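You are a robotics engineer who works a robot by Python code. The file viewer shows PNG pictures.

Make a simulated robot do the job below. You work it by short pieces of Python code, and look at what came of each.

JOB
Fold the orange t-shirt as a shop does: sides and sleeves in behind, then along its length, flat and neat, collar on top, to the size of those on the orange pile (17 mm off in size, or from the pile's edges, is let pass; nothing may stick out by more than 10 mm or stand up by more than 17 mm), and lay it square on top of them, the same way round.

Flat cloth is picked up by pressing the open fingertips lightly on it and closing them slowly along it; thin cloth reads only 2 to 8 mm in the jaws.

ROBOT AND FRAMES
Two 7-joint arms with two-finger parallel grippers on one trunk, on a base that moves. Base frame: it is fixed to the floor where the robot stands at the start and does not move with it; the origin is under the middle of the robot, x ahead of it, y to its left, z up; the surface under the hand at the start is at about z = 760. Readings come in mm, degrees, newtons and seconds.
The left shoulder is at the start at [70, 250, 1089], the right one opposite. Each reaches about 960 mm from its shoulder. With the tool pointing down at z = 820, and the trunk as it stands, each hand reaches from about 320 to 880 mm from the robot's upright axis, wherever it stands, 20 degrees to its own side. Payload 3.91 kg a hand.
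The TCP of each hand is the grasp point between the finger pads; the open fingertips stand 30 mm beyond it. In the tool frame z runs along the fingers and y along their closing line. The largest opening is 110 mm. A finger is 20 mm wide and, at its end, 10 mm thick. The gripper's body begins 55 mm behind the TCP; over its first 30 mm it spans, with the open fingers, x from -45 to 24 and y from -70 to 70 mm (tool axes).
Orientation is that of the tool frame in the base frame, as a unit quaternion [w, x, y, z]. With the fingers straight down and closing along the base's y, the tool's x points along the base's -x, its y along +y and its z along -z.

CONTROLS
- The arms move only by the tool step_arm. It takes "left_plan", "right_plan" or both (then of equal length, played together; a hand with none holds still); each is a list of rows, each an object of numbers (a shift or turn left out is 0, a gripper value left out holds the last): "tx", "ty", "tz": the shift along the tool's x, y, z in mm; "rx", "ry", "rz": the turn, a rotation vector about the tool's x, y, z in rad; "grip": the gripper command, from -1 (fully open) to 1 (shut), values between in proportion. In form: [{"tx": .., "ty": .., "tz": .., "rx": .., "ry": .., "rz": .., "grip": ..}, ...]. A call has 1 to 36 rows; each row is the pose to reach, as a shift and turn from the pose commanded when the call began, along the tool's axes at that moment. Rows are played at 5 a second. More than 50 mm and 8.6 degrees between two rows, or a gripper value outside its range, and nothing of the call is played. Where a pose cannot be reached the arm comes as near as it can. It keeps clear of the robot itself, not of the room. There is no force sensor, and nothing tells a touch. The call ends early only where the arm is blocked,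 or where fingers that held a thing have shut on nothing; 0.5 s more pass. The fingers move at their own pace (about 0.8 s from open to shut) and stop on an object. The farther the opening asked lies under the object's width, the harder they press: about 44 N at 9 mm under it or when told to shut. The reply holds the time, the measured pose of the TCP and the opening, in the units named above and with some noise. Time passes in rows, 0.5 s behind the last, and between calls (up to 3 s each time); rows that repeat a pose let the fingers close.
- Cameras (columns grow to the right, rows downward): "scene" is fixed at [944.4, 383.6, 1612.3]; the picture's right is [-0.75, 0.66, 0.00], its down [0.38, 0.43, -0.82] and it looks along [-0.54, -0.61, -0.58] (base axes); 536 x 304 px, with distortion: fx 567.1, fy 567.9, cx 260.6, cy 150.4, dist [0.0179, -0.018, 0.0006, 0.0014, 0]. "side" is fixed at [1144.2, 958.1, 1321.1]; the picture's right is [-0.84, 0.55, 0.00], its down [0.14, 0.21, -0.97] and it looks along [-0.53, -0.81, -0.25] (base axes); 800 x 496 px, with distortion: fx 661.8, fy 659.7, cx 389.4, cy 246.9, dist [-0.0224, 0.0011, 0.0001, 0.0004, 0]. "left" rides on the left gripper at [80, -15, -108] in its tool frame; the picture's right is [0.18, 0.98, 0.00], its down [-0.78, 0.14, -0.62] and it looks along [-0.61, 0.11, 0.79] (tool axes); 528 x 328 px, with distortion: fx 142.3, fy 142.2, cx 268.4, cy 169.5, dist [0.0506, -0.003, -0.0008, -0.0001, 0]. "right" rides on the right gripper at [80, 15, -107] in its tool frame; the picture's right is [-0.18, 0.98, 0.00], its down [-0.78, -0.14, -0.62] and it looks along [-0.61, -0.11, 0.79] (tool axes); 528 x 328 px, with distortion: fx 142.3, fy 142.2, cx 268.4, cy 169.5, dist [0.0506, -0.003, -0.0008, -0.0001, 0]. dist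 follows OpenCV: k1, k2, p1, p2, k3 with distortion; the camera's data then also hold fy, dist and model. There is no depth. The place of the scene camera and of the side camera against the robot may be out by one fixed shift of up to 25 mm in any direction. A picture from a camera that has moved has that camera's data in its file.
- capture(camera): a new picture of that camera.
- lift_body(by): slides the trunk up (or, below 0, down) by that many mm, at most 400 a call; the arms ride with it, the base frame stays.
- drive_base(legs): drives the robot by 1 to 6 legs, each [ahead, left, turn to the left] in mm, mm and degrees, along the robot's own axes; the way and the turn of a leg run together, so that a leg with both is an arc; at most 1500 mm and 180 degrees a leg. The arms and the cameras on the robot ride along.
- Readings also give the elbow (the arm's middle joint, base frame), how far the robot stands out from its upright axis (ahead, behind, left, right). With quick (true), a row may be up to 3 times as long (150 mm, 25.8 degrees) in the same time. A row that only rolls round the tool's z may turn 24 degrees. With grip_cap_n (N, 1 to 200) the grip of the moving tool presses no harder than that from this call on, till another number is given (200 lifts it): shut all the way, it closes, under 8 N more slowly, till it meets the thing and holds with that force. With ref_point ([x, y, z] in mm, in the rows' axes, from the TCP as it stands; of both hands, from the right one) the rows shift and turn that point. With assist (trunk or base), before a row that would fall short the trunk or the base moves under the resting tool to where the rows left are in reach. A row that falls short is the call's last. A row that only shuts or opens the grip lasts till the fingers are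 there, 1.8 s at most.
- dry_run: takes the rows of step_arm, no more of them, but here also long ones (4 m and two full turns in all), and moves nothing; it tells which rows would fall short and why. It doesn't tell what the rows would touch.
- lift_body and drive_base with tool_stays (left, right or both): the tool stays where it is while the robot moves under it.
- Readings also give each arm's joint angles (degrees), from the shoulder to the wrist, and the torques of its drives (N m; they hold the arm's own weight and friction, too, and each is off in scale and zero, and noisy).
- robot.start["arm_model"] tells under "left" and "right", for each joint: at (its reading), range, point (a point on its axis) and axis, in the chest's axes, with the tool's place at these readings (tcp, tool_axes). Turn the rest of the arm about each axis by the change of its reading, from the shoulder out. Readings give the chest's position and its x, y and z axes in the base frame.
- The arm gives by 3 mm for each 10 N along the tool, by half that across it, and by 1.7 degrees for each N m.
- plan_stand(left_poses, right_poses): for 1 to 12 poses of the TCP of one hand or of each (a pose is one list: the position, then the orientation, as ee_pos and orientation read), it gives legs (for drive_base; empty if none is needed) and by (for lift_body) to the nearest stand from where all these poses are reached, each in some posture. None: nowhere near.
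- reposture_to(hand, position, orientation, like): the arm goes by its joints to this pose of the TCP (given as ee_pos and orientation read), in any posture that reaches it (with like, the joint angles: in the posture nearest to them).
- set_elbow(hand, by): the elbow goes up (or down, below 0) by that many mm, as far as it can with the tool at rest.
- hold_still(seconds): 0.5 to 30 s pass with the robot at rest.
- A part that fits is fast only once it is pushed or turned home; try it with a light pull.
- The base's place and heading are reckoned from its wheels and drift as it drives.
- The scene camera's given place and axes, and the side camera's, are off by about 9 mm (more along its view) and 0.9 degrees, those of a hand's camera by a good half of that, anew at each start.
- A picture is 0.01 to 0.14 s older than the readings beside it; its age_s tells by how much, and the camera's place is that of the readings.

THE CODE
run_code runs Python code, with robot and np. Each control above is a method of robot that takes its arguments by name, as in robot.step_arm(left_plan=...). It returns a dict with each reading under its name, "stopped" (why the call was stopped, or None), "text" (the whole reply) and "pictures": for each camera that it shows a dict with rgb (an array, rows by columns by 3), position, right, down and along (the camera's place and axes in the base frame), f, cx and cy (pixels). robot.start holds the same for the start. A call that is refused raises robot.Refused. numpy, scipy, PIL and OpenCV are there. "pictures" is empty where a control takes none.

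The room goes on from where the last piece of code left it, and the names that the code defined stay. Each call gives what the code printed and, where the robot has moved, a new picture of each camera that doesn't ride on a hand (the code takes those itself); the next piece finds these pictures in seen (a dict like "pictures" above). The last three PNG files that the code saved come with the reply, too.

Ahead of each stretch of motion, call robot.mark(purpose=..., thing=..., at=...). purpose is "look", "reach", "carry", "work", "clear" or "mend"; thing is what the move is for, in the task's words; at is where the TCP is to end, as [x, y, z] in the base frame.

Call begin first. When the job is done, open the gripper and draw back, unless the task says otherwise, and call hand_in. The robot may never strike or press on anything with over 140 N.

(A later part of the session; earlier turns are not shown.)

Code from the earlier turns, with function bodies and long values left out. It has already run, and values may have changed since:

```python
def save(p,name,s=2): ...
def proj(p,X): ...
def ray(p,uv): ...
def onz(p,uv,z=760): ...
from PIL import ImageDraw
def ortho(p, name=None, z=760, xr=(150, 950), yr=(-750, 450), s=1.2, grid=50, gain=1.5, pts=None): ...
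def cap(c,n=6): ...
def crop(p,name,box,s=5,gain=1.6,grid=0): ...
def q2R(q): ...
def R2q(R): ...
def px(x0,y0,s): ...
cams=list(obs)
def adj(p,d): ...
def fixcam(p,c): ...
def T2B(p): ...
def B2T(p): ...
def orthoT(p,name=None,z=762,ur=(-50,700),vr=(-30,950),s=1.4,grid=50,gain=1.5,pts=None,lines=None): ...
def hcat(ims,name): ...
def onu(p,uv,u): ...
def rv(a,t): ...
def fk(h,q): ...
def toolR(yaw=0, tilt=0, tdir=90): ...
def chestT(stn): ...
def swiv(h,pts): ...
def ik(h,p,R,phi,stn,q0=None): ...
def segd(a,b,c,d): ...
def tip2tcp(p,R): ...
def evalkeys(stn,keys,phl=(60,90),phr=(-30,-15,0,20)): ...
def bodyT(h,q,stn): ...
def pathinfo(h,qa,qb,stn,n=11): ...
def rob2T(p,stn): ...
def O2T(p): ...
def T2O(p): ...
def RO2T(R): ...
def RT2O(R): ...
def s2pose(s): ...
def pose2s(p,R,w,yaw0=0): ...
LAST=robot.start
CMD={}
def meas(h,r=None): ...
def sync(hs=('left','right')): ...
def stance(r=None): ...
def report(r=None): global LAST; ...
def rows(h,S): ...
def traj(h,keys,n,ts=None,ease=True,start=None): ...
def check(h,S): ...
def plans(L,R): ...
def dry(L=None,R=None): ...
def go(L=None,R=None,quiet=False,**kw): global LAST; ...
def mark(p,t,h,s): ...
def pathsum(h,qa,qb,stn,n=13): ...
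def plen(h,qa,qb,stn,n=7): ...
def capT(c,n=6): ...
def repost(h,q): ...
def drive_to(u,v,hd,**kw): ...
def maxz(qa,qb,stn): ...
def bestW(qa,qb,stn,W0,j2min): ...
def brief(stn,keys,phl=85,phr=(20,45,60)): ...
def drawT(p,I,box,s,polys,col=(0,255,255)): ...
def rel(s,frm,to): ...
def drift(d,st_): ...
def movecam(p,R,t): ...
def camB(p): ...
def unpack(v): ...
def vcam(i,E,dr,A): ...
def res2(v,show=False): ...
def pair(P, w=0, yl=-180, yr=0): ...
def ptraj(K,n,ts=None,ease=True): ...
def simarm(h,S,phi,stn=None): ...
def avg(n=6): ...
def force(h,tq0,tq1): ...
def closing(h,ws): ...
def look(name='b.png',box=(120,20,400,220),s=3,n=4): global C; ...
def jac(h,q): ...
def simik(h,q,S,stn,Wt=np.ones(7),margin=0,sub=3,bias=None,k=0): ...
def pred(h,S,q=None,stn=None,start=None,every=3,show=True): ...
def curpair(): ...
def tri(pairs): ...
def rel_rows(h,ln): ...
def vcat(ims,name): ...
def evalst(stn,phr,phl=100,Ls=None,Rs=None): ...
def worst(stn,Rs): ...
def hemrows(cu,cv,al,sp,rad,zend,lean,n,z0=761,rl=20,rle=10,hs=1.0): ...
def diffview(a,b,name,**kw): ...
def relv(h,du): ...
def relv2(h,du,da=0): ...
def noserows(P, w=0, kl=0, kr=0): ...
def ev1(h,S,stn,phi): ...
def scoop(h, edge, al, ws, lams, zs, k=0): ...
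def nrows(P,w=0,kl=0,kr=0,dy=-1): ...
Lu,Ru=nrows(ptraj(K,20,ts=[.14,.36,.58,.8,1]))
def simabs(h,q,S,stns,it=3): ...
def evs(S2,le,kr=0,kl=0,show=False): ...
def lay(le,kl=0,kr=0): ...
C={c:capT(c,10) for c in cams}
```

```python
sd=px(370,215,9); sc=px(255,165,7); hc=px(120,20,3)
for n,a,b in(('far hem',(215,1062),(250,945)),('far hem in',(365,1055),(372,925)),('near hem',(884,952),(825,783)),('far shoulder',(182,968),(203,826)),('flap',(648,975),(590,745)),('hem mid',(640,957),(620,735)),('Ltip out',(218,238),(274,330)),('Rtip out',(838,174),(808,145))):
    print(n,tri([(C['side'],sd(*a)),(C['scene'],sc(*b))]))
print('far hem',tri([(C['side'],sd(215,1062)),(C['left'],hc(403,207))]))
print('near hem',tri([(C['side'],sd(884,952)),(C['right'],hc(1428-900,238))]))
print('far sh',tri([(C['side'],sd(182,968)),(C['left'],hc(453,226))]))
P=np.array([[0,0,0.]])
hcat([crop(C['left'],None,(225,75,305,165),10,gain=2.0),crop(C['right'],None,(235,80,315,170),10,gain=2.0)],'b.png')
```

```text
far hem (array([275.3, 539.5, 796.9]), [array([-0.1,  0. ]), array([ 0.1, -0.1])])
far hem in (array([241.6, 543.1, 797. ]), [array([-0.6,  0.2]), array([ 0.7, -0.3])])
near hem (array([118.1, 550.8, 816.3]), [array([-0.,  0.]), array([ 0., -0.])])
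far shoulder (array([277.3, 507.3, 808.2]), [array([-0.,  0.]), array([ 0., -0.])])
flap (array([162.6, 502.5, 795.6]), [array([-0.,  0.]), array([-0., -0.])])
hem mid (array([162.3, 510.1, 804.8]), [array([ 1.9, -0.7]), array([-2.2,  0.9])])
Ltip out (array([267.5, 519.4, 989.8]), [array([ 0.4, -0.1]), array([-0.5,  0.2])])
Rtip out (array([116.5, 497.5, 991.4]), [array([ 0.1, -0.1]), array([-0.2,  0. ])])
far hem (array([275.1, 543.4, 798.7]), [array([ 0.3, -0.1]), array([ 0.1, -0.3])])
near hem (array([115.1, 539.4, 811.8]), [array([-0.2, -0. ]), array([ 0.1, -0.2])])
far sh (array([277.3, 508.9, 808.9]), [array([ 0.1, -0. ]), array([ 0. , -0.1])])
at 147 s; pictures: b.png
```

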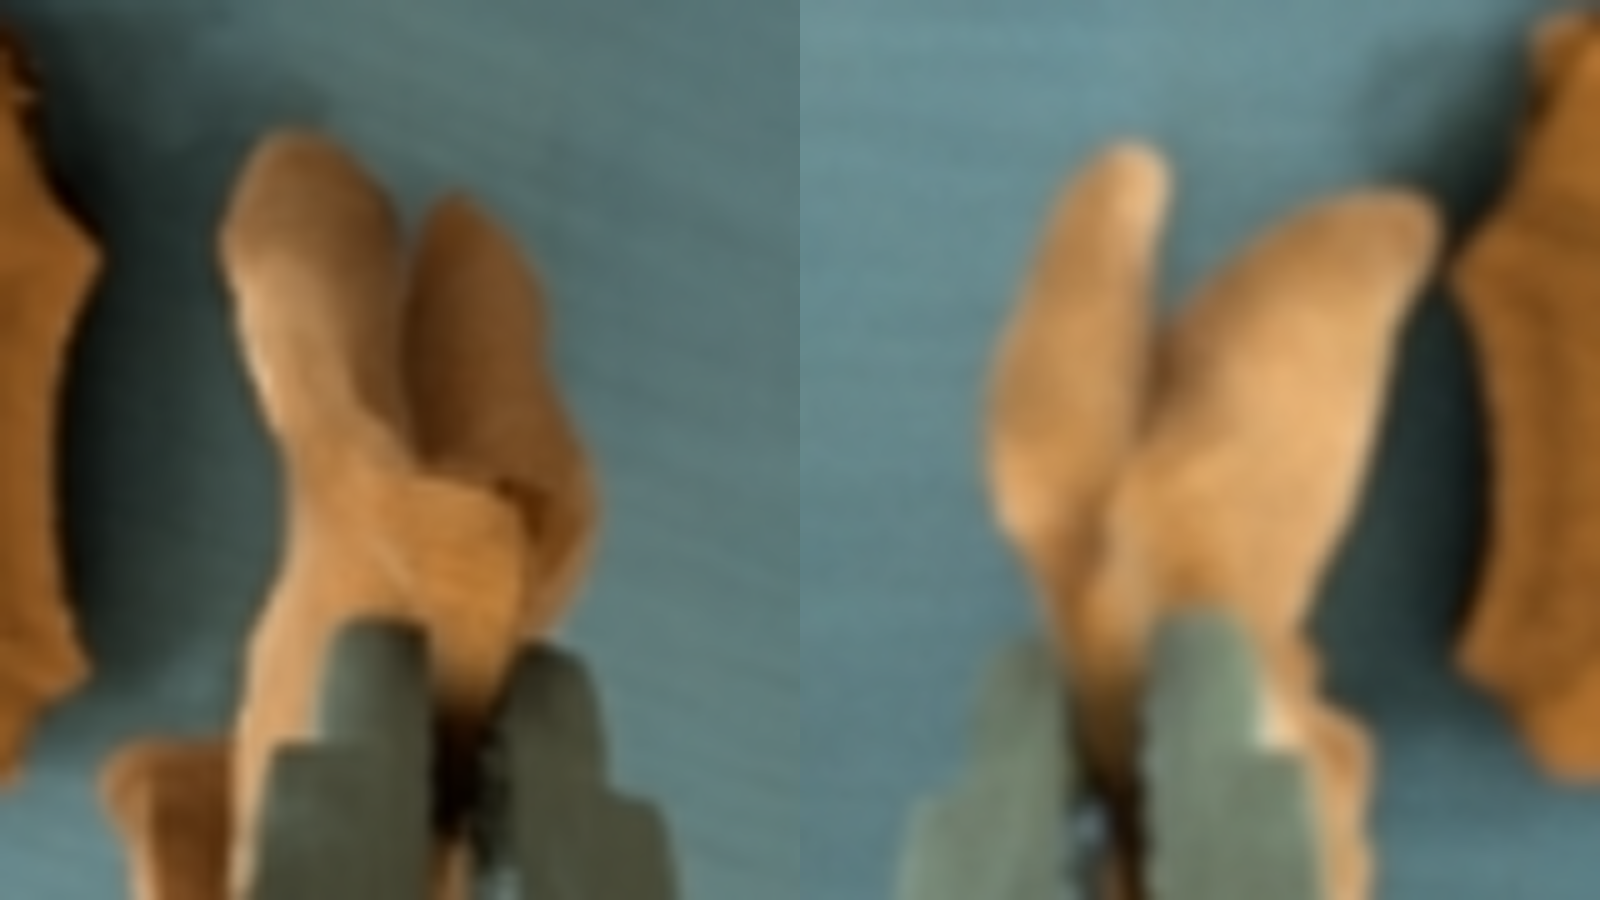

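```python
lf=px(225,75,10); rt=px(235,80,10)
mL=meas('left'); mR=meas('right'); mid=(mL[:3]+mR[:3])/2; f_=(mL[:2]-mR[:2]); f_/=np.linalg.norm(f_); c_=np.array([-f_[1],f_[0]])
def bf(P): P=np.ravel(P); d=P[:2]-mid[:2]; return np.array([d@f_,d@c_,P[2]-mid[2]]).round(1)
def oz(cam,uv,z):
    p=C[cam]; o=B2T(p['position']); d=B2T(p['position']+ray(p,[uv])[0])-o; return o+d*(z-o[2])/d[2]
for z in(800,808,816): print(z,'near sh',bf(oz('right',rt(1135-800,147),z)),'far sh',bf(oz('left',lf(458,193),z)),'near hem',bf(oz('right',rt(1400-800,190),z)),'far hem',bf(oz('left',lf(292,130),z)))
print('top far',bf(oz('left',lf(470,485),1003)),'top near',bf(oz('right',rt(1135-800,465),1003)))
print('side: top far',bf(tri([(C['side'],sd(138,185)),(C['left'],lf(490,495))])[0]),'top near',bf(tri([(C['side'],sd(860,90)),(C['right'],rt(1125-800,500))])[0]))
im=crop(C['side'],None,(370,215,490,350),9,gain=2.4); dr=ImageDraw.Draw(im)
for f in(-92,0,92):
    for c,col in((0,'red'),(30,'yellow')):
        pts=[proj(C['side'],T2B(np.r_[mid[:2]+f_*f+c_*c,mid[2]+z])) for z in(18,-200)]
        dr.line([((np.ravel(p)[0]+.5-370)*9,(np.ravel(p)[1]+.5-215)*9) for p in pts],fill=col,width=2)
im.save('a.png')
```

```text
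800 near sh [ -86.9    5.5 -189. ] far sh [  83.3   -1.1 -189. ] near hem [ -68.4   58.1 -189. ] far hem [  88.8   33.3 -189. ]
808 near sh [ -88.3    5.8 -181. ] far sh [  84.7   -0.8 -181. ] near hem [ -70.3   57.1 -181. ] far hem [  90.1   32.8 -181. ]
816 near sh [ -89.7    6.  -173. ] far sh [  86.1   -0.4 -173. ] near hem [ -72.2   56.  -173. ] far hem [  91.4   32.3 -173. ]
top far [97.   2.1 14. ] top near [-98.8   6.8  14. ]
side: top far [93.7  0.4 11.9] top near [-93.1   3.4  16.7]
at 147 s; pictures: a.png
```

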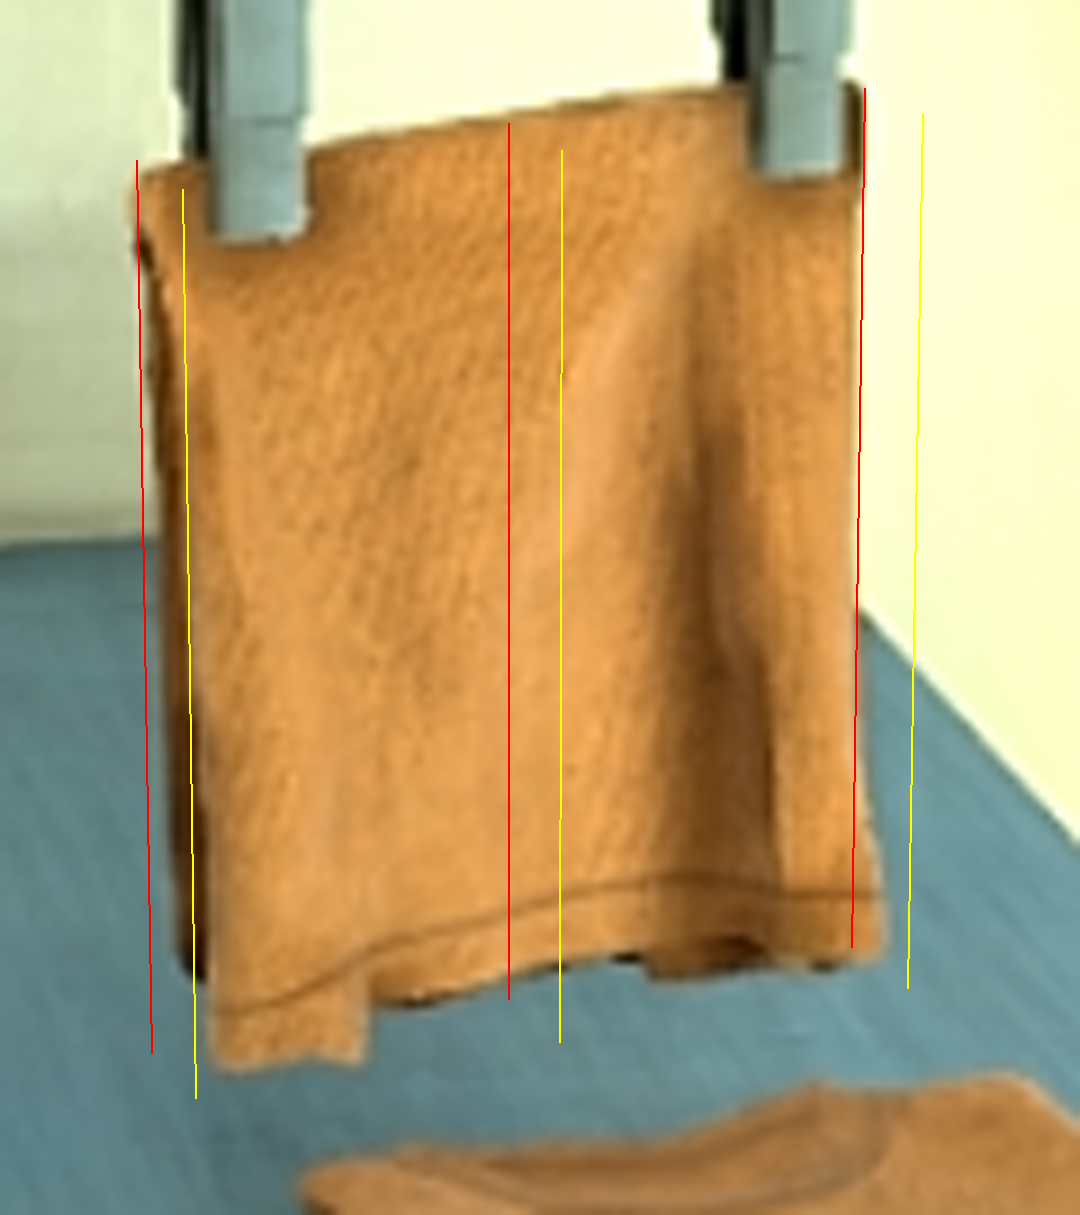

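```python
def mklegs(ways):
    s=np.array(stance()[:3]); legs=[]; path=[]
    for u,v,hd in ways:
        d=(rv([0,0,1],-np.radians(s[2]))@[u-s[0],v-s[1],0])[:2]; th=np.radians(hd-s[2])
        Mf=lambda th:np.array([[np.sin(th),-(1-np.cos(th))],[1-np.cos(th),np.sin(th)]])/th
        dl=np.linalg.solve(Mf(th),d); legs.append([float(dl[0]),float(dl[1]),float(np.degrees(th))])
        for t in np.linspace(0,1,7)[1:]:
            e=rv([0,0,1],np.radians(s[2]))[:2,:2]@(Mf(th*t)@dl*t); path.append((s[0]+e[0],s[1]+e[1],s[2]+np.degrees(th*t),1315))
        s=np.array([u,v,hd])
    return legs,path
legs,path=mklegs([(-290,712,-42),(-345,900,-29)]); print(legs)
print([round(np.hypot(p[0]-17,max(0,857-p[1]))) for p in path])
Qs={}
for h in('left','right'):
    Q=simabs(h,LAST[h+'_joint angles'],[CMD[h]]*len(path),path); Qs[h]=Q[-1]
    for q,p in list(zip(Q,path))[2::3]: print(h[0],q.round(),bodyT(h,q,p)[2][3].round())
qL,qR=LAST['left_joint angles'],LAST['right_joint angles']
print(evs((-345,900,-29,1315),-42))
```

```text
[[-113.7679684765644, -7.4728292140361345, 6.177099512150342], [-154.27922744672696, 121.37523902796762, 13.0]]
[313, 316, 320, 325, 332, 340, 333, 331, 333, 339, 350, 362]
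l [  98.   52. -118.  120.   84.  -69.  -57.] [ 380.  832. 1343.]
l [  96.   44. -115.  107.   89.  -69.  -66.] [ 330.  847. 1342.]
l [  92.   22. -110.   83.   95.  -71.  -75.] [ 275.  859. 1326.]
l [  87.   -3. -107.   46.  100.  -76.  -93.] [ 166.  856. 1292.]
r [ 68.   1. -87. 102.  70. -97.  45.] [-101.  194. 1171.]
r [ 70.   4. -85.  96.  70. -95.  39.] [-131.  220. 1181.]
r [ 71.  19. -82.  96.  72. -93.  30.] [-168.  261. 1193.]
r [ 71.  31. -80.  91.  74. -91.  20.] [-204.  318. 1208.]
(-345, 900, -29, 1315) le -42 L [72. 20. 27. 20. 65. 38. 79.] R [ 99.  11.  35.  37.  90.   7. 109.] j2R -12 cl 137 elbL [ 239. 1241. 1314.]
at 147 s; pictures: none, as the robot has not moved
```

```python
mark('carry','orange t-shirt','right',CMD['right'])
r=robot.drive_base(legs=legs,tool_stays='both'); report(r); print(r['text'][:400])
old={h:CMD[h].copy() for h in CMD}; sync(); print(CMD)
look('b.png',box=(120,20,420,230),s=3,n=10)
hcat([orthoT(C[c],None,z=797,ur=(30,310),vr=(530,830),s=3,grid=20,gain=1.8) for c in('left','right')],'c.png')
crop(C['side'],'a.png',(370,215,490,350),9,gain=2.4)
```

```text
t 153.7 stopped None stance [-342.2  906.3  -28.8 1316.1]
left tip [ 263.   509.3  988.2 -170.4   -0.3    0.     5.8] cmd [ 263.3  507.5  988.  -170.5   -0.     0.     0. ] 
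   q [  87.3   -3.  -105.6   47.    98.7  -76.8  -92.1] elb [ 167.5  862.7 1293. ] phi 103 tq [21.9  0.1  4.4 -0.1 -0.5 -0.1  0. ]
right tip [127.7 484.7 988.5   9.9   0.1   0.    6.7] cmd [128.7 482.5 988.    9.5  -0.    0.    0. ] 
   q [ 71.2  32.  -79.   92.6  73.9 -91.3  19.9] elb [-207.3  320.7 1208.1] phi 78 tq [29.   0.9  7.4  3.   0.5 -0.2 -0. ]
time_s: 153.7
left_ee_pos: [433.0, -138.0, 1018.2]
left_orientation: [-0.001, 0.994, -0.113, -0.002]
left_width: 5.8
left_joint angles: [87.3, -3.0, -105.6, 47.0, 98.7, -76.8, -92.1]
left_joint torques: [21.92, 0.1, 4.38, -0.14, -0.54, -0.12, 0.02]
left_elbow: [480.0, 225.2, 1293.0]
right_ee_pos: [298.4, -108.8, 1018.5]
right_orientation: [0.001, 0.11, 0.994, 0.0]
right_width: 6.7
right_joint angl
{'left': array([ 263. ,  509.3,  988.2, -170.4,   -0.3,    0. ,    0. ]), 'right': array([127.7, 484.7, 988.5,   9.9,   0.1,   0. ,   0. ])}
at 154 s; pictures: scene, side, b.png, c.png, a.png
```

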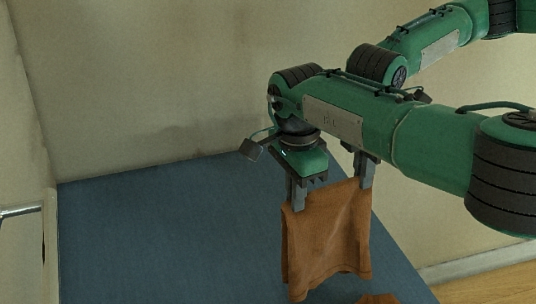

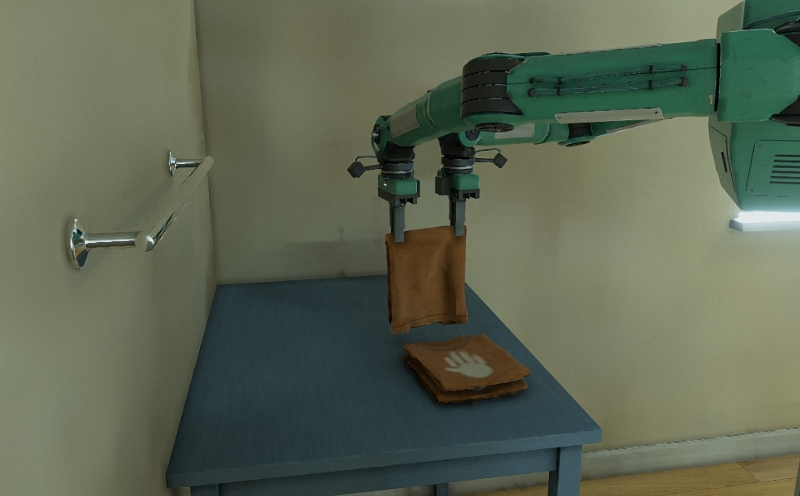

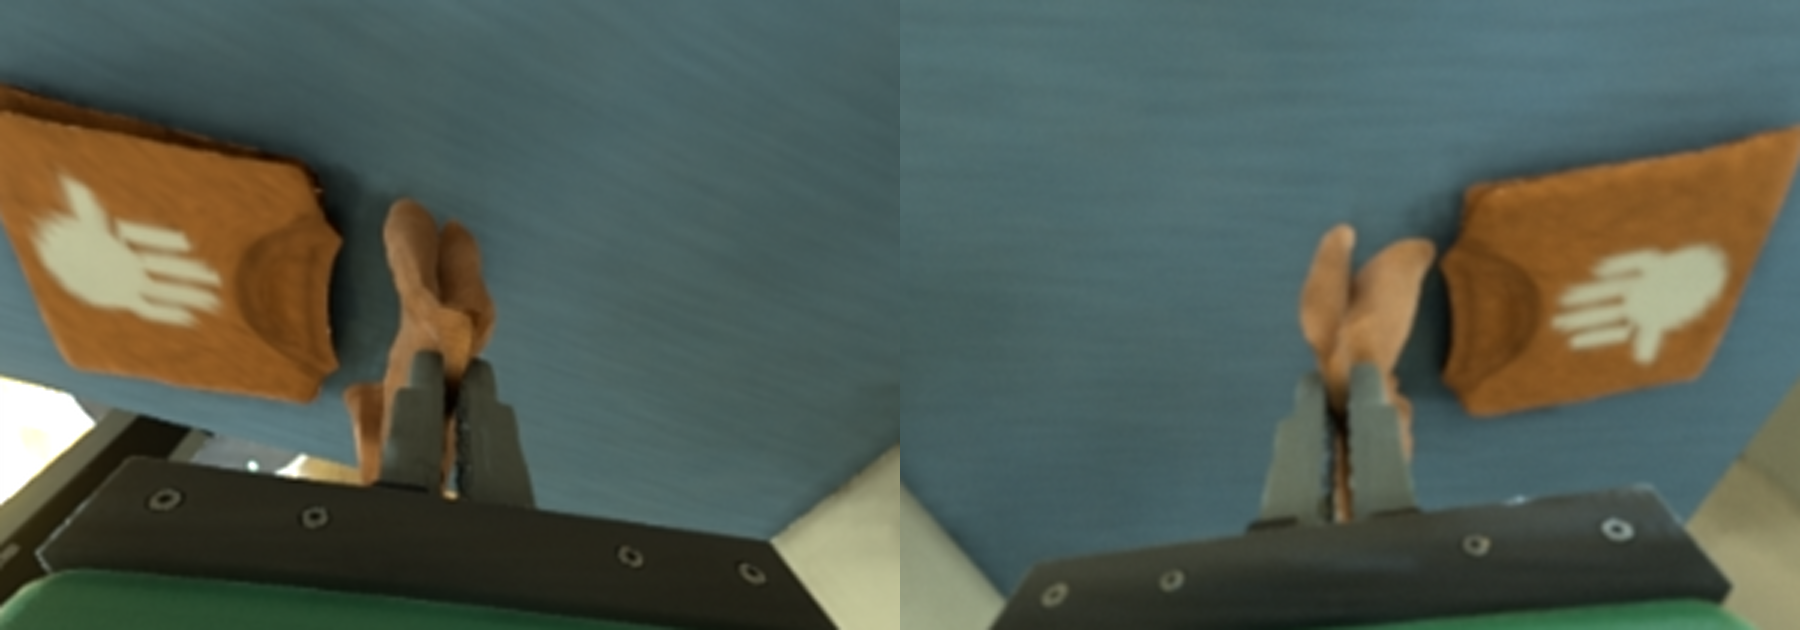

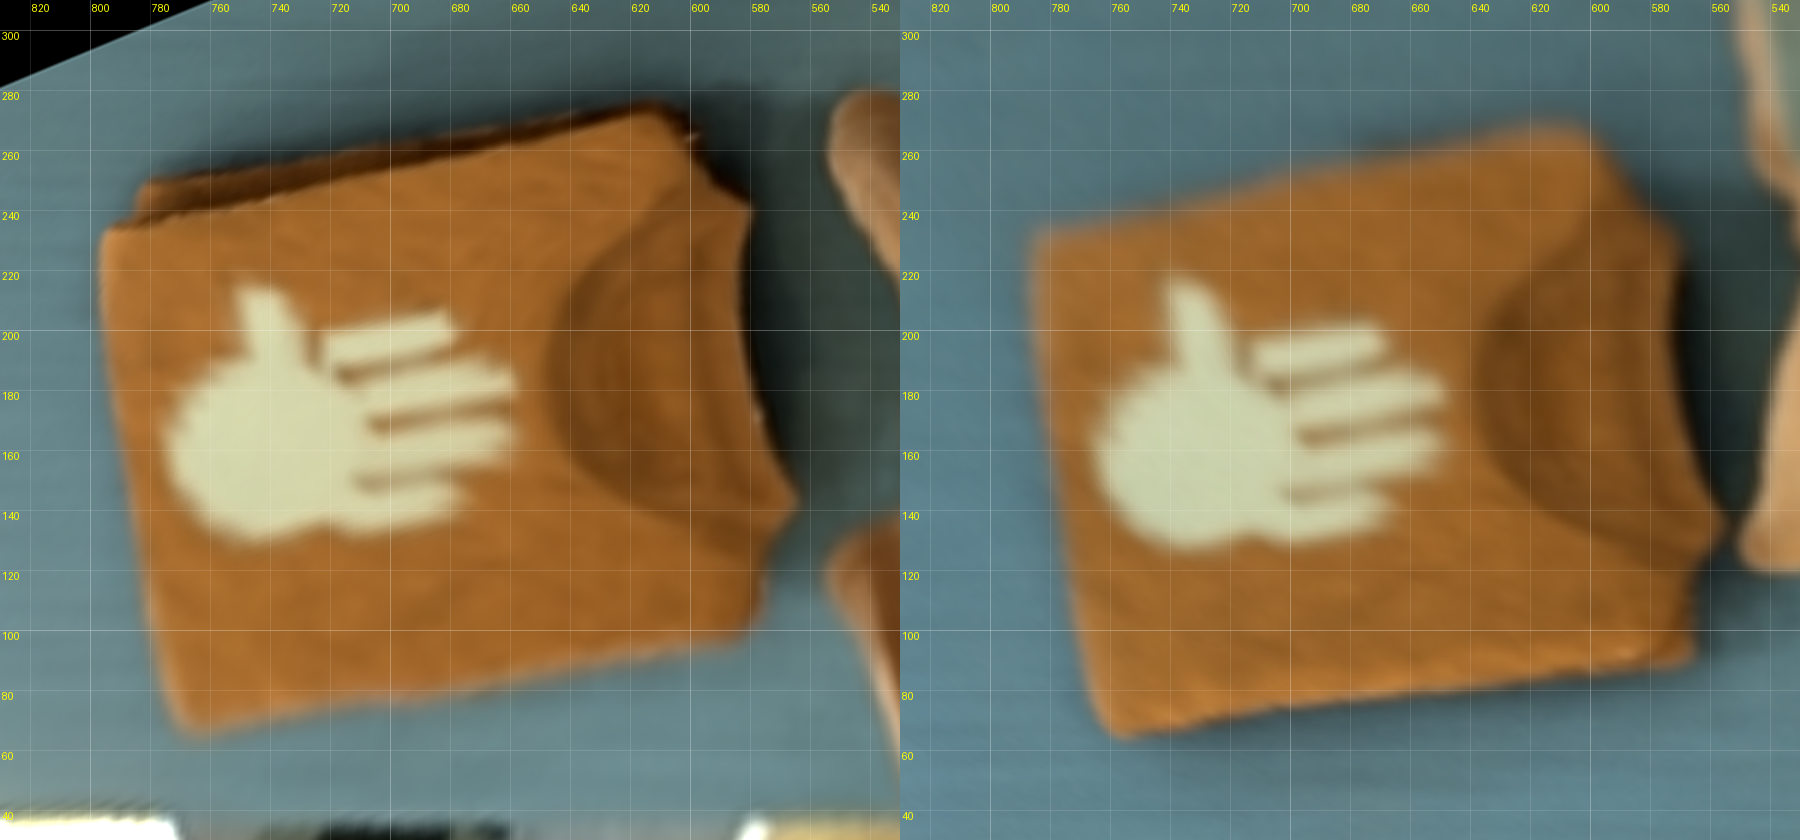

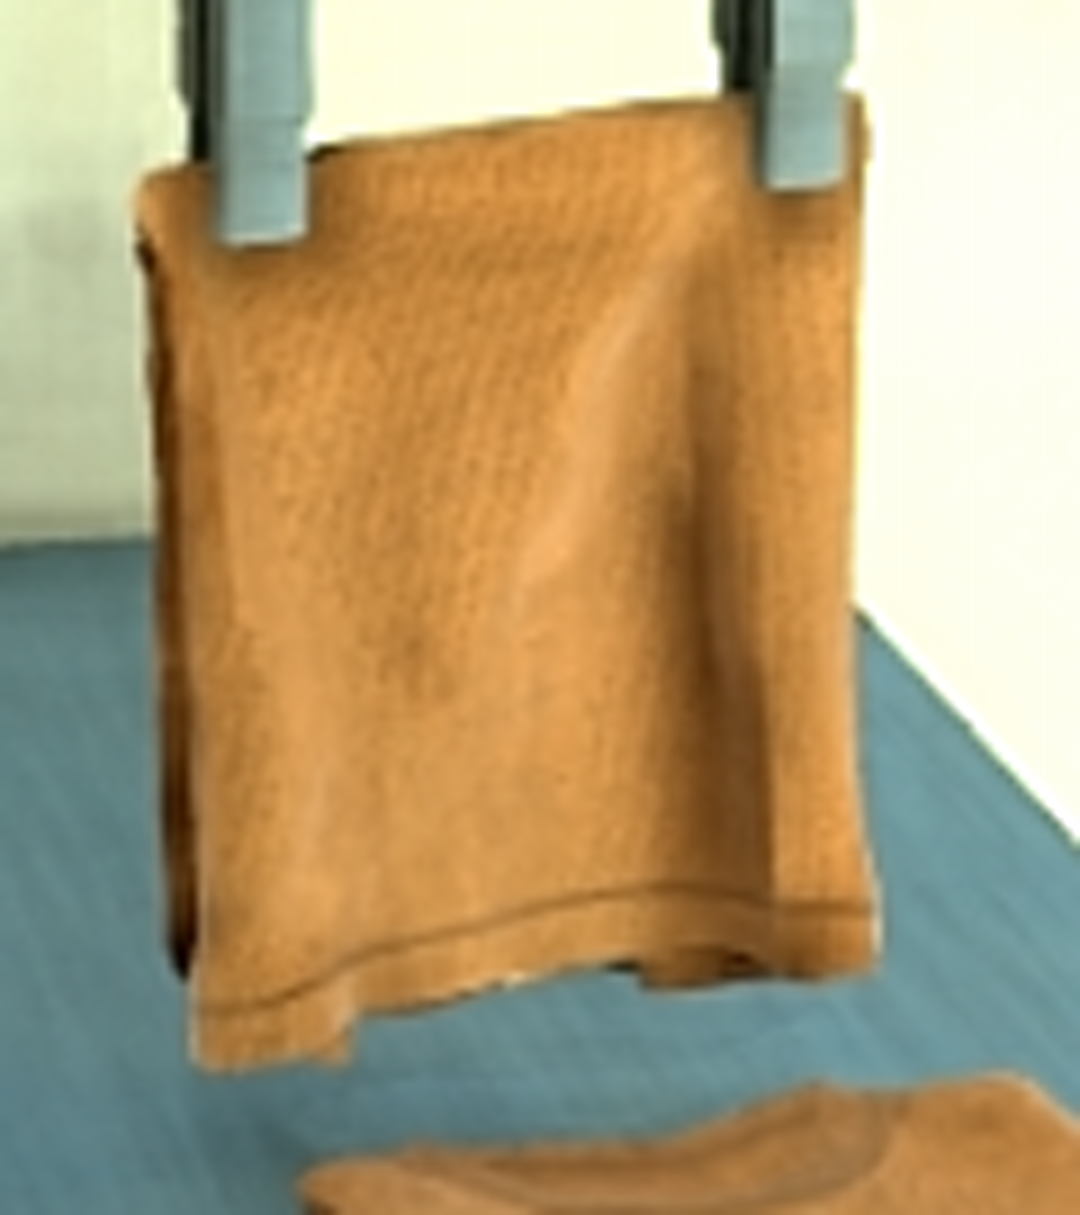

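```python
AP=100.0; AX=np.array([np.cos(np.radians(AP)),np.sin(np.radians(AP))]); FX=np.array([AX[1],-AX[0]]); NC=np.array([149.8,781.])
def sf(P): d=np.ravel(P)[:2]-NC; return np.array([d@AX,d@FX,*np.ravel(P)[2:3]]).round(1)
c0=(CMD['left'][:3]+CMD['right'][:3])/2; dd=CMD['left'][:2]-CMD['right'][:2]; al0=90+np.degrees(np.arctan2(dd[1],dd[0])); print(sf(c0),np.hypot(*dd),al0)
ks=[[-250,972,0,-1.5],[-198,962,-4,0],[-150,944,-12,0],[-110,917,-22,0],[-79,884,-31,0],[-57,850,-38,0],[-42,828,-41,0],[-29,820,-42,0]]
K=np.array([[*c0,al0,0,np.hypot(*dd)]]+[[*(NC+AX*s+FX*f),z,AP,l,137.3] for s,z,l,f in ks])
LL,RR=nrows(ptraj(K,28,ts=[.13,.27,.41,.54,.67,.79,.89,1]),dy=-.6)
dry(LL,RR); pred('right',RR,every=5); pred('left',LL,every=9); print(LL[0],CMD['left'],RR[0],CMD['right'])
```

```text
[-287.6   -4.4  988.4] 137.54586788182303 100.30013811500572
[(np.float64(19.1), np.float64(3.7)), (np.float64(19.1), np.float64(3.7))] every row is in reach
r 0 [127. 489. 986.  10.   0.   0.] [ 71.  32. -79.  92.  74. -91.  21.] phi 78 elb [-201.  325. 1207.] gv 422
r 5 [123. 533. 969.   9.   0.  -0.] [ 69.  29. -80.  95.  72. -91.  27.] phi 78 elb [-187.  338. 1195.] gv 467
r 10 [111. 607. 951.   9.   2.  -9.] [ 69.  21. -86. 100.  63. -95.  40.] phi 78 elb [-146.  375. 1182.] gv 547
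r 15 [ 99. 674. 905.   9.   4. -25.] [  67.    7.  -97.   97.   51. -104.   54.] phi 80 elb [ -93.  451. 1160.] gv 620
r 20 [ 92. 715. 847.   9.   7. -38.] [  62.   -4. -107.   87.   43. -109.   60.] phi 81 elb [ -70.  528. 1128.] gv 669
r 25 [ 88. 736. 821.   9.   7. -41.] [  59.   -9. -110.   81.   41. -109.   61.] phi 81 elb [ -68.  562. 1113.] gv 693
r 27 [ 87. 741. 820.   9.   7. -41.] [  59.   -9. -110.   80.   41. -109.   61.] phi 81 elb [ -68.  567. 1111.] gv 697
right min elbow v 325 min hand v 422 limit margins [ 99.  14.  37.  44.  90.   6. 111.] end phi 81
l 0 [ 263.  514.  986. -170.    0.    0.] [  87.   -2. -106.   48.   99.  -77.  -92.] phi 103 elb [ 172.  870. 1294.] gv 443
l 9 [ 249.  616.  957. -171.    1.   -6.] [  88.   18. -109.   80.   91.  -65.  -80.] phi 105 elb [ 229.  996. 1301.] gv 555
l 18 [ 229.  725.  869. -171.    6.  -34.] [  75.   43. -112.  103.   53.  -31.  -62.] phi 103 elb [ 222. 1179. 1233.] gv 676
l 27 [ 222.  764.  820. -171.    7.  -41.] [  63.   49. -106.  102.   36.  -20.  -58.] phi 102 elb [ 193. 1230. 1185.] gv 721
left min elbow v 870 min hand v 443 limit margins [82. 21. 35. 41. 65. 38. 80.] end phi 102
[ 262.7  513.8  985.6 -170.4    0.     0.     0. ] [ 263.   509.3  988.2 -170.4   -0.3    0.     0. ] [127.4 489.4 985.6   9.6   0.    0.    0. ] [127.7 484.7 988.5   9.9   0.1   0.    0. ]
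at 154 s; pictures: scene, side
```

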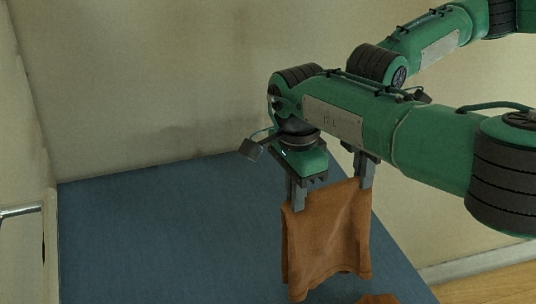

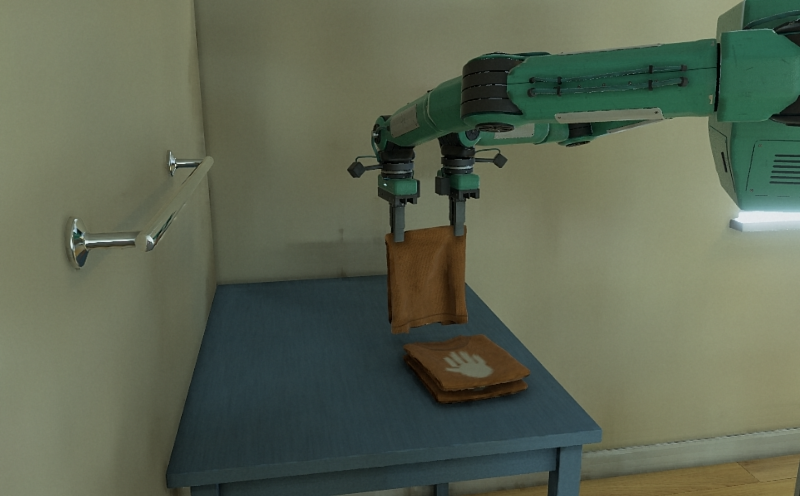

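```python
mark('carry','orange t-shirt onto the orange pile','right',RR[-1])
go(LL[:15],RR[:15])
look('b.png',box=(120,20,420,230),s=3)
crop(C['side'],'a.png',(370,230,560,410),6,gain=2.4)
```

```text
t 157.7 stopped None stance [-342.2  906.2  -28.9 1316.5]
left tip [ 236.9  687.8  915.6 -170.7    3.8  -21.8    5.8] cmd [ 236.3  686.   915.7 -170.6    3.9  -22.1    0. ] 
   q [  83.8   34.2 -111.3   98.7   71.6  -45.4  -69.1] elb [ 236.4 1108.6 1273. ] phi 104 tq [17.9  0.6  6.5  1.9 -0.5  0.   0. ]
right tip [102.6 663.9 915.7   9.3   3.7 -22.2   6.4] cmd [101.  662.2 915.7   9.4   3.9 -22.1   0. ] 
   q [  67.2    9.8  -94.9   98.5   52.2 -102.7   51.5] elb [-106.8  432.8 1160.9] phi 79 tq [25.6 -2.8  6.8  5.1  0.4 -0.4  0. ]
at 158 s; pictures: scene, side, b.png, a.png
```

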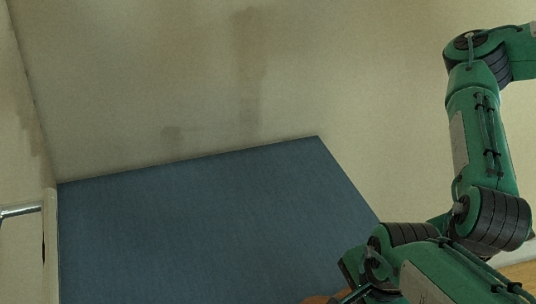

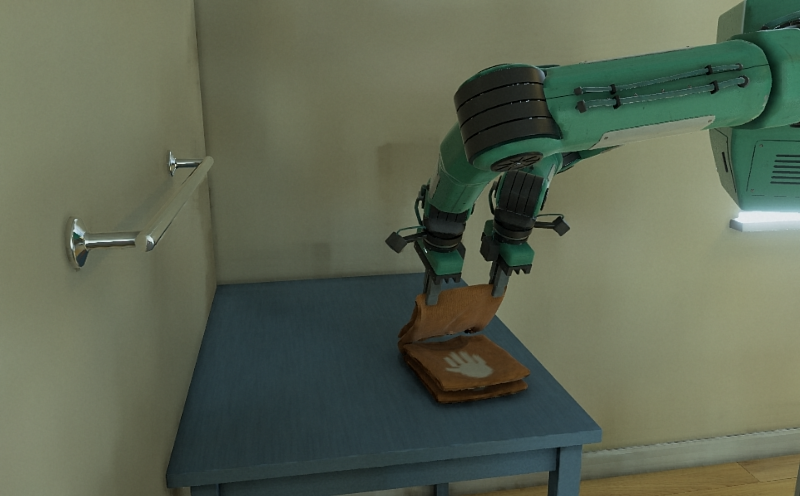

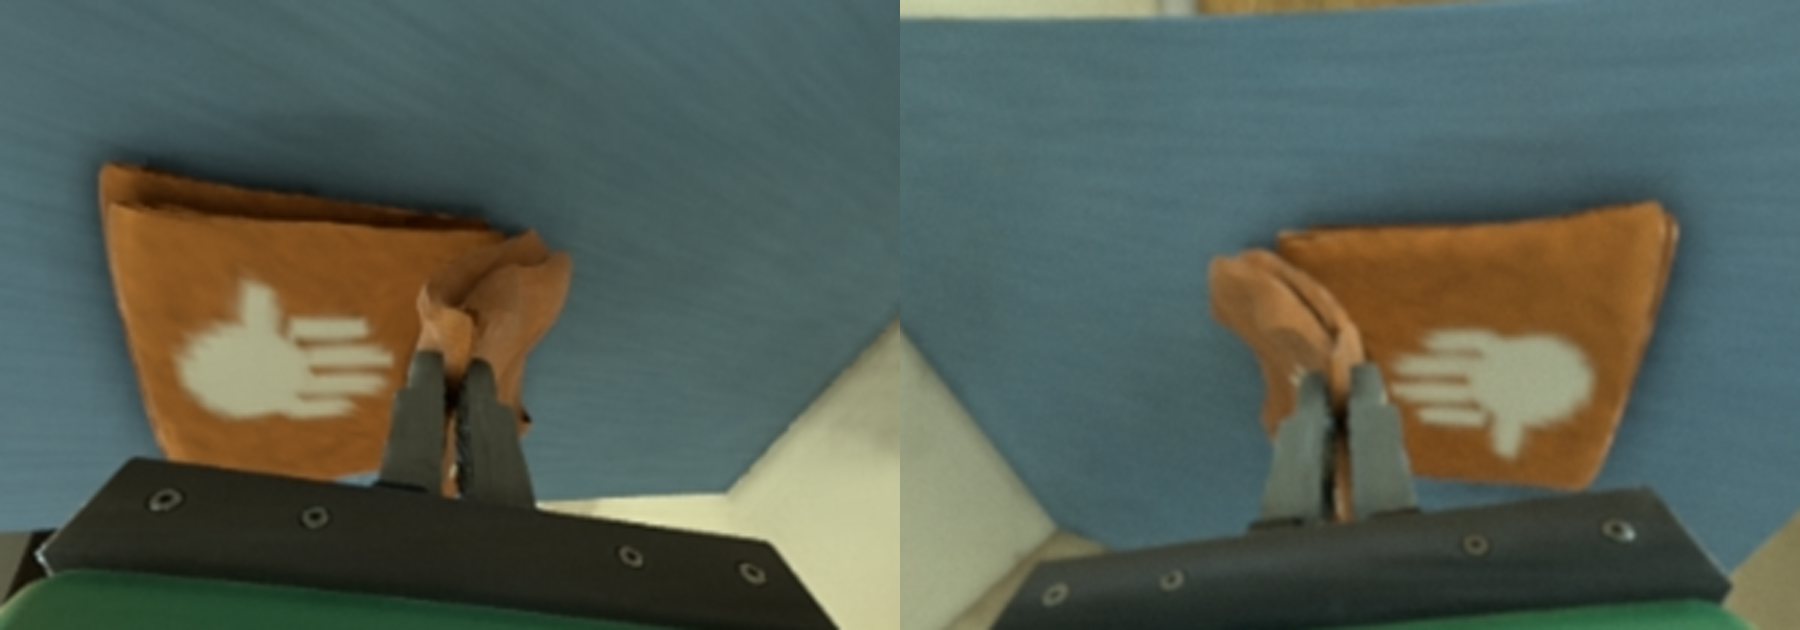

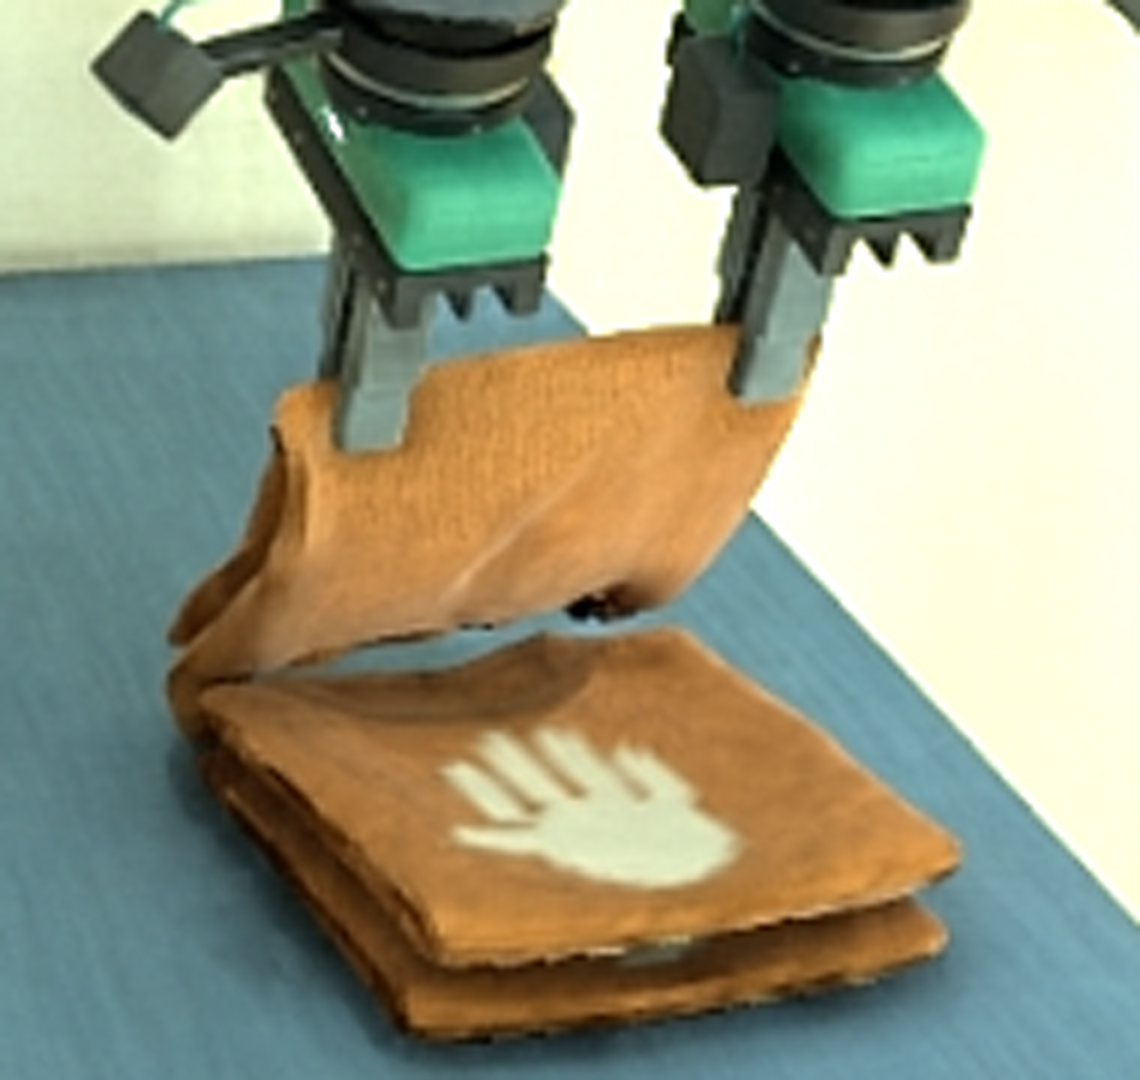

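```python
C={c:capT(c,12) for c in cams}
hcat([crop(C['left'],None,(240,80,330,170),10,gain=2.2),crop(C['right'],None,(205,80,295,170),10,gain=2.2)],'b.png')
crop(C['side'],'a.png',(385,295,505,375),13,gain=2.8)
crop(C['scene'],'c.png',(280,260,400,304),12,gain=2.4)
```

```text
at 158 s; pictures: b.png, a.png, c.png
```

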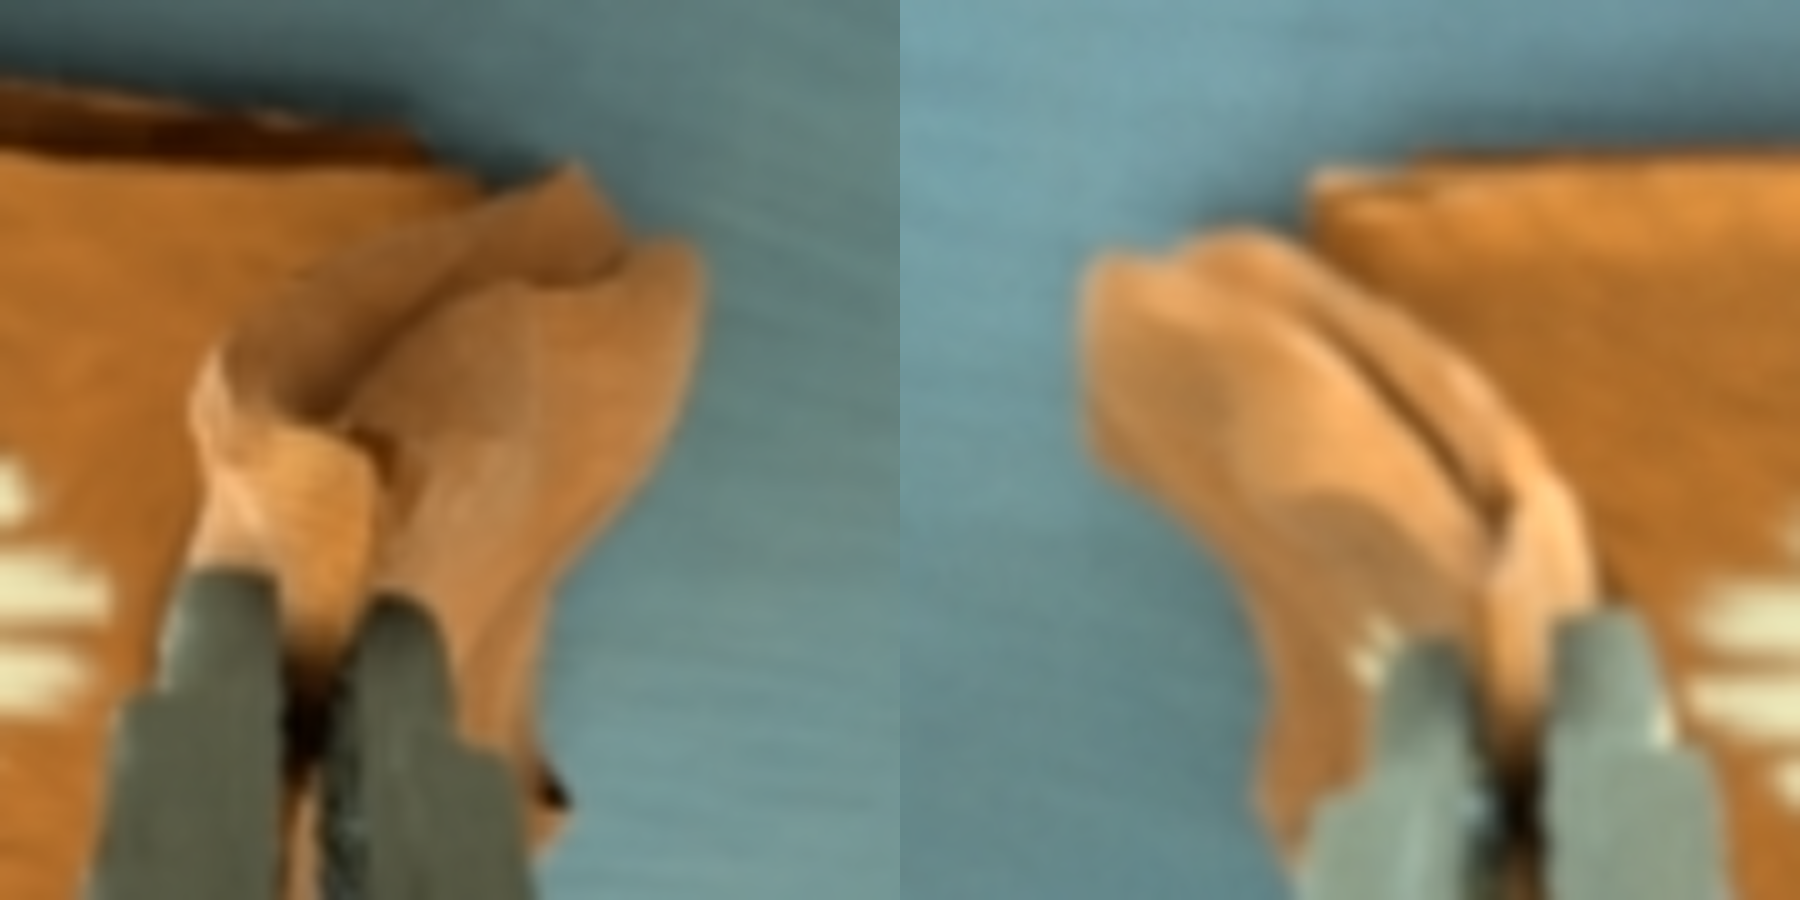

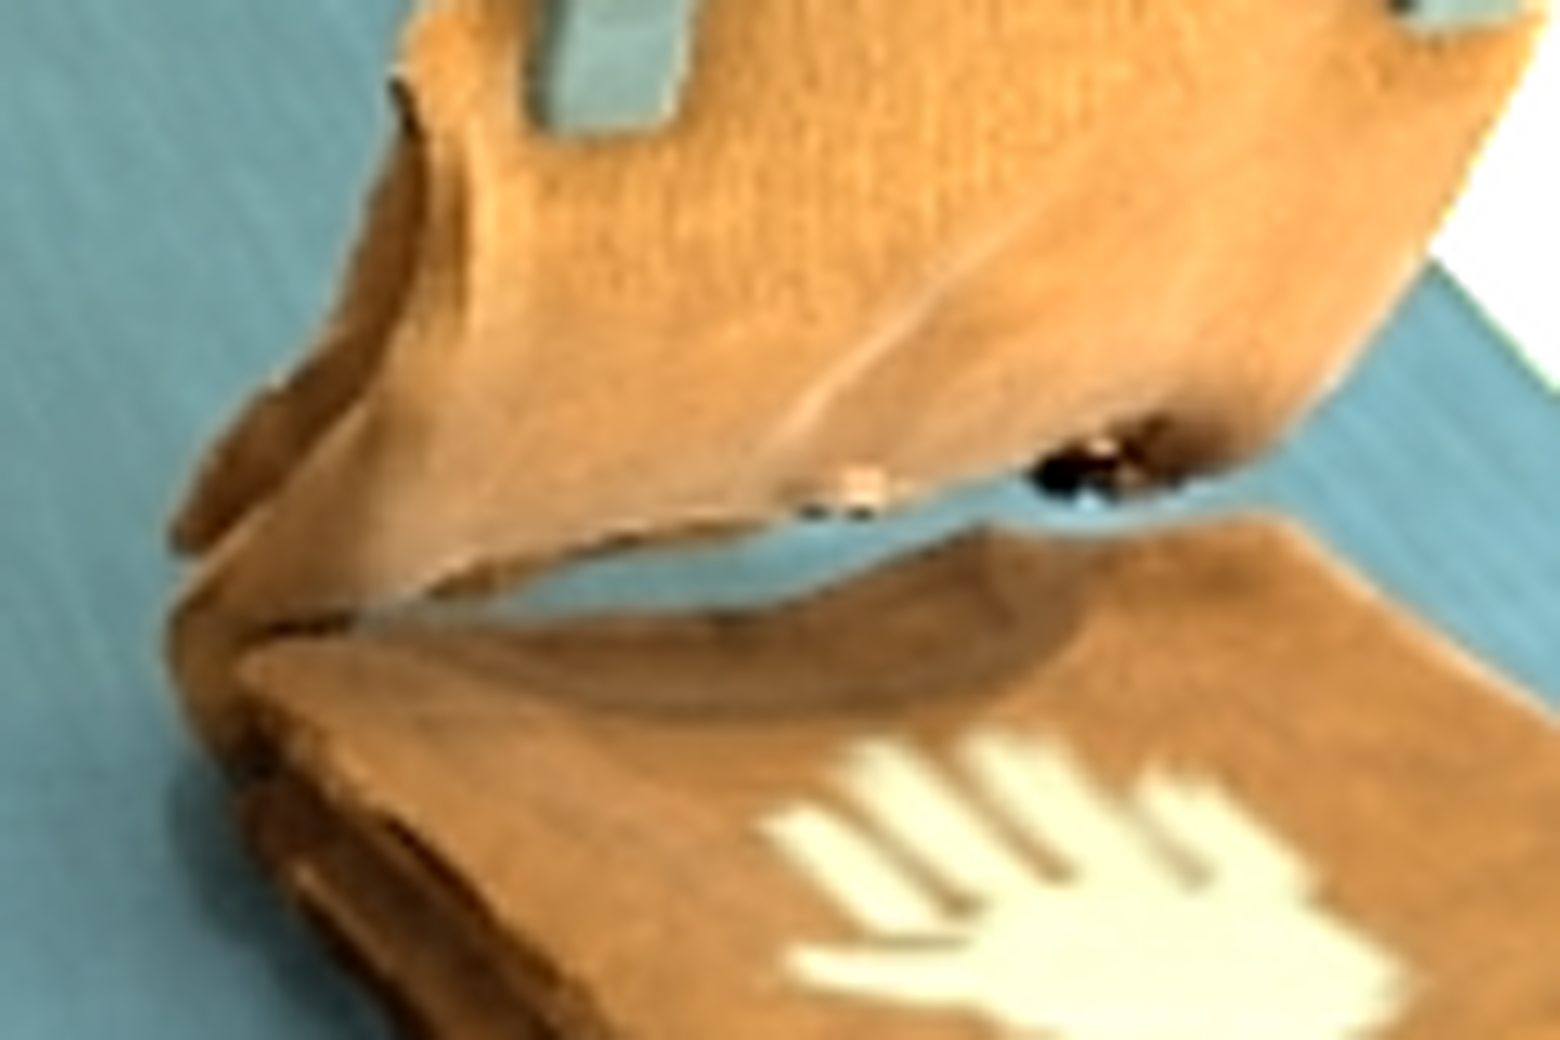

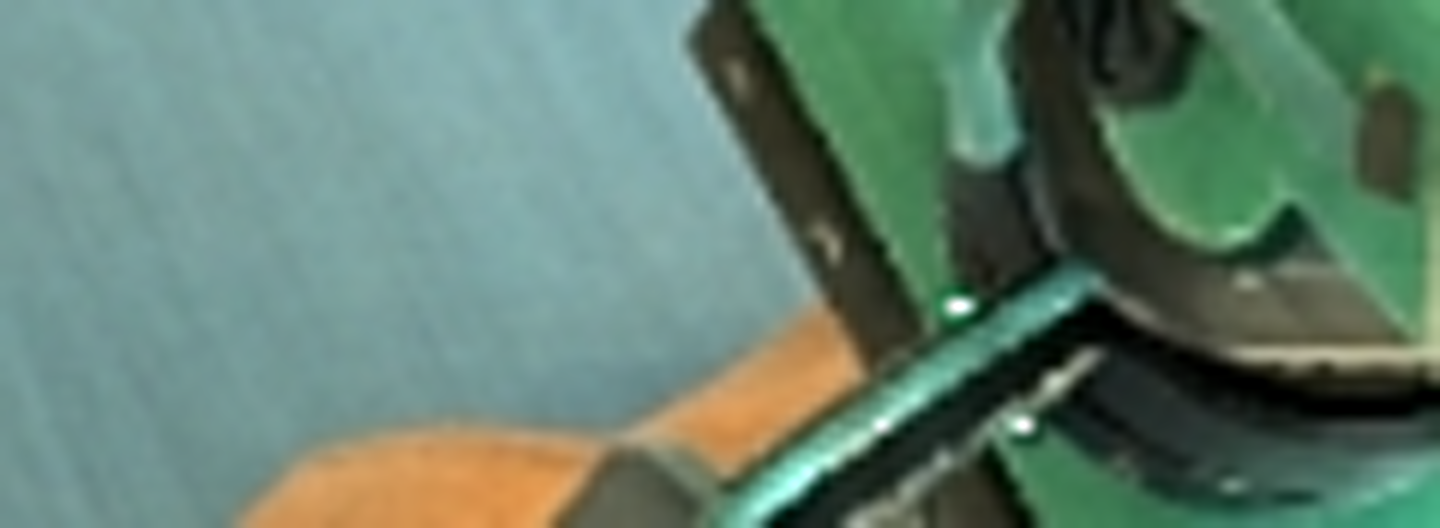

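```python
sd=px(385,295,13); lf=px(240,80,10); rt=px(205,80,10)
def T_(n,prs):
    P,e=tri(prs); print(n,sf(P),e)
T_('far hem low',[(C['side'],sd(225,765)),(C['left'],lf(572,162))])
T_('far hem out',[(C['side'],sd(168,650)),(C['left'],lf(572,162))])
T_('far hem out2',[(C['side'],sd(168,630)),(C['left'],lf(625,245))])
T_('far sh',[(C['side'],sd(175,548)),(C['left'],lf(692,250))])
T_('near hem',[(C['side'],sd(1265,455)),(C['right'],rt(1250-900,228))])
T_('pile far sh',[(C['side'],sd(238,665)),(C['left'],lf(465,175))])
T_('pile near sh',[(C['side'],sd(1275,515)),(C['right'],rt(1345-900,215))])
for z in(800,810,820,830): print(z,'near sh',sf(oz('right',rt(1095-900,255),z)),'near hem',sf(oz('right',rt(1250-900,228),z)),'far sh',sf(oz('left',lf(692,250),z)))
```

```text
far hem low [-223.6   84.2  765.7] [array([-3.6, -0.3]), array([-2.2,  3.5])]
far hem out [-207.7   93.9  792.6] [array([-1.1, -0.1]), array([-0.7,  1.2])]
far hem out2 [-232.    81.7  784.3] [array([0.5, 0. ]), array([ 0.3, -0.5])]
far sh [-237.6   81.7  796.3] [array([-1.1, -0.1]), array([-0.7,  1.1])]
near hem [-202.2  -92.3  801.2] [array([-1.1, -0.8]), array([ 0.8, -1.4])]
pile far sh [-182.1   91.8  799.8] [array([-1., -0.]), array([-0.6,  1.2])]
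pile near sh [-188.3  -89.5  794.8] [array([-0.1, -0. ]), array([ 0. , -0.1])]
800 near sh [-242.1  -88.   800. ] near hem [-205.6  -90.   800. ] far sh [-235.5   84.6  800. ]
810 near sh [-233.7  -90.3  810. ] near hem [-198.7  -92.3  810. ] far sh [-227.5   87.   810. ]
820 near sh [-225.2  -92.7  820. ] near hem [-191.8  -94.6  820. ] far sh [-219.4   89.4  820. ]
830 near sh [-216.8  -95.1  830. ] near hem [-184.9  -96.9  830. ] far sh [-211.4   91.8  830. ]
at 158 s; pictures: none, as the robot has not moved
```

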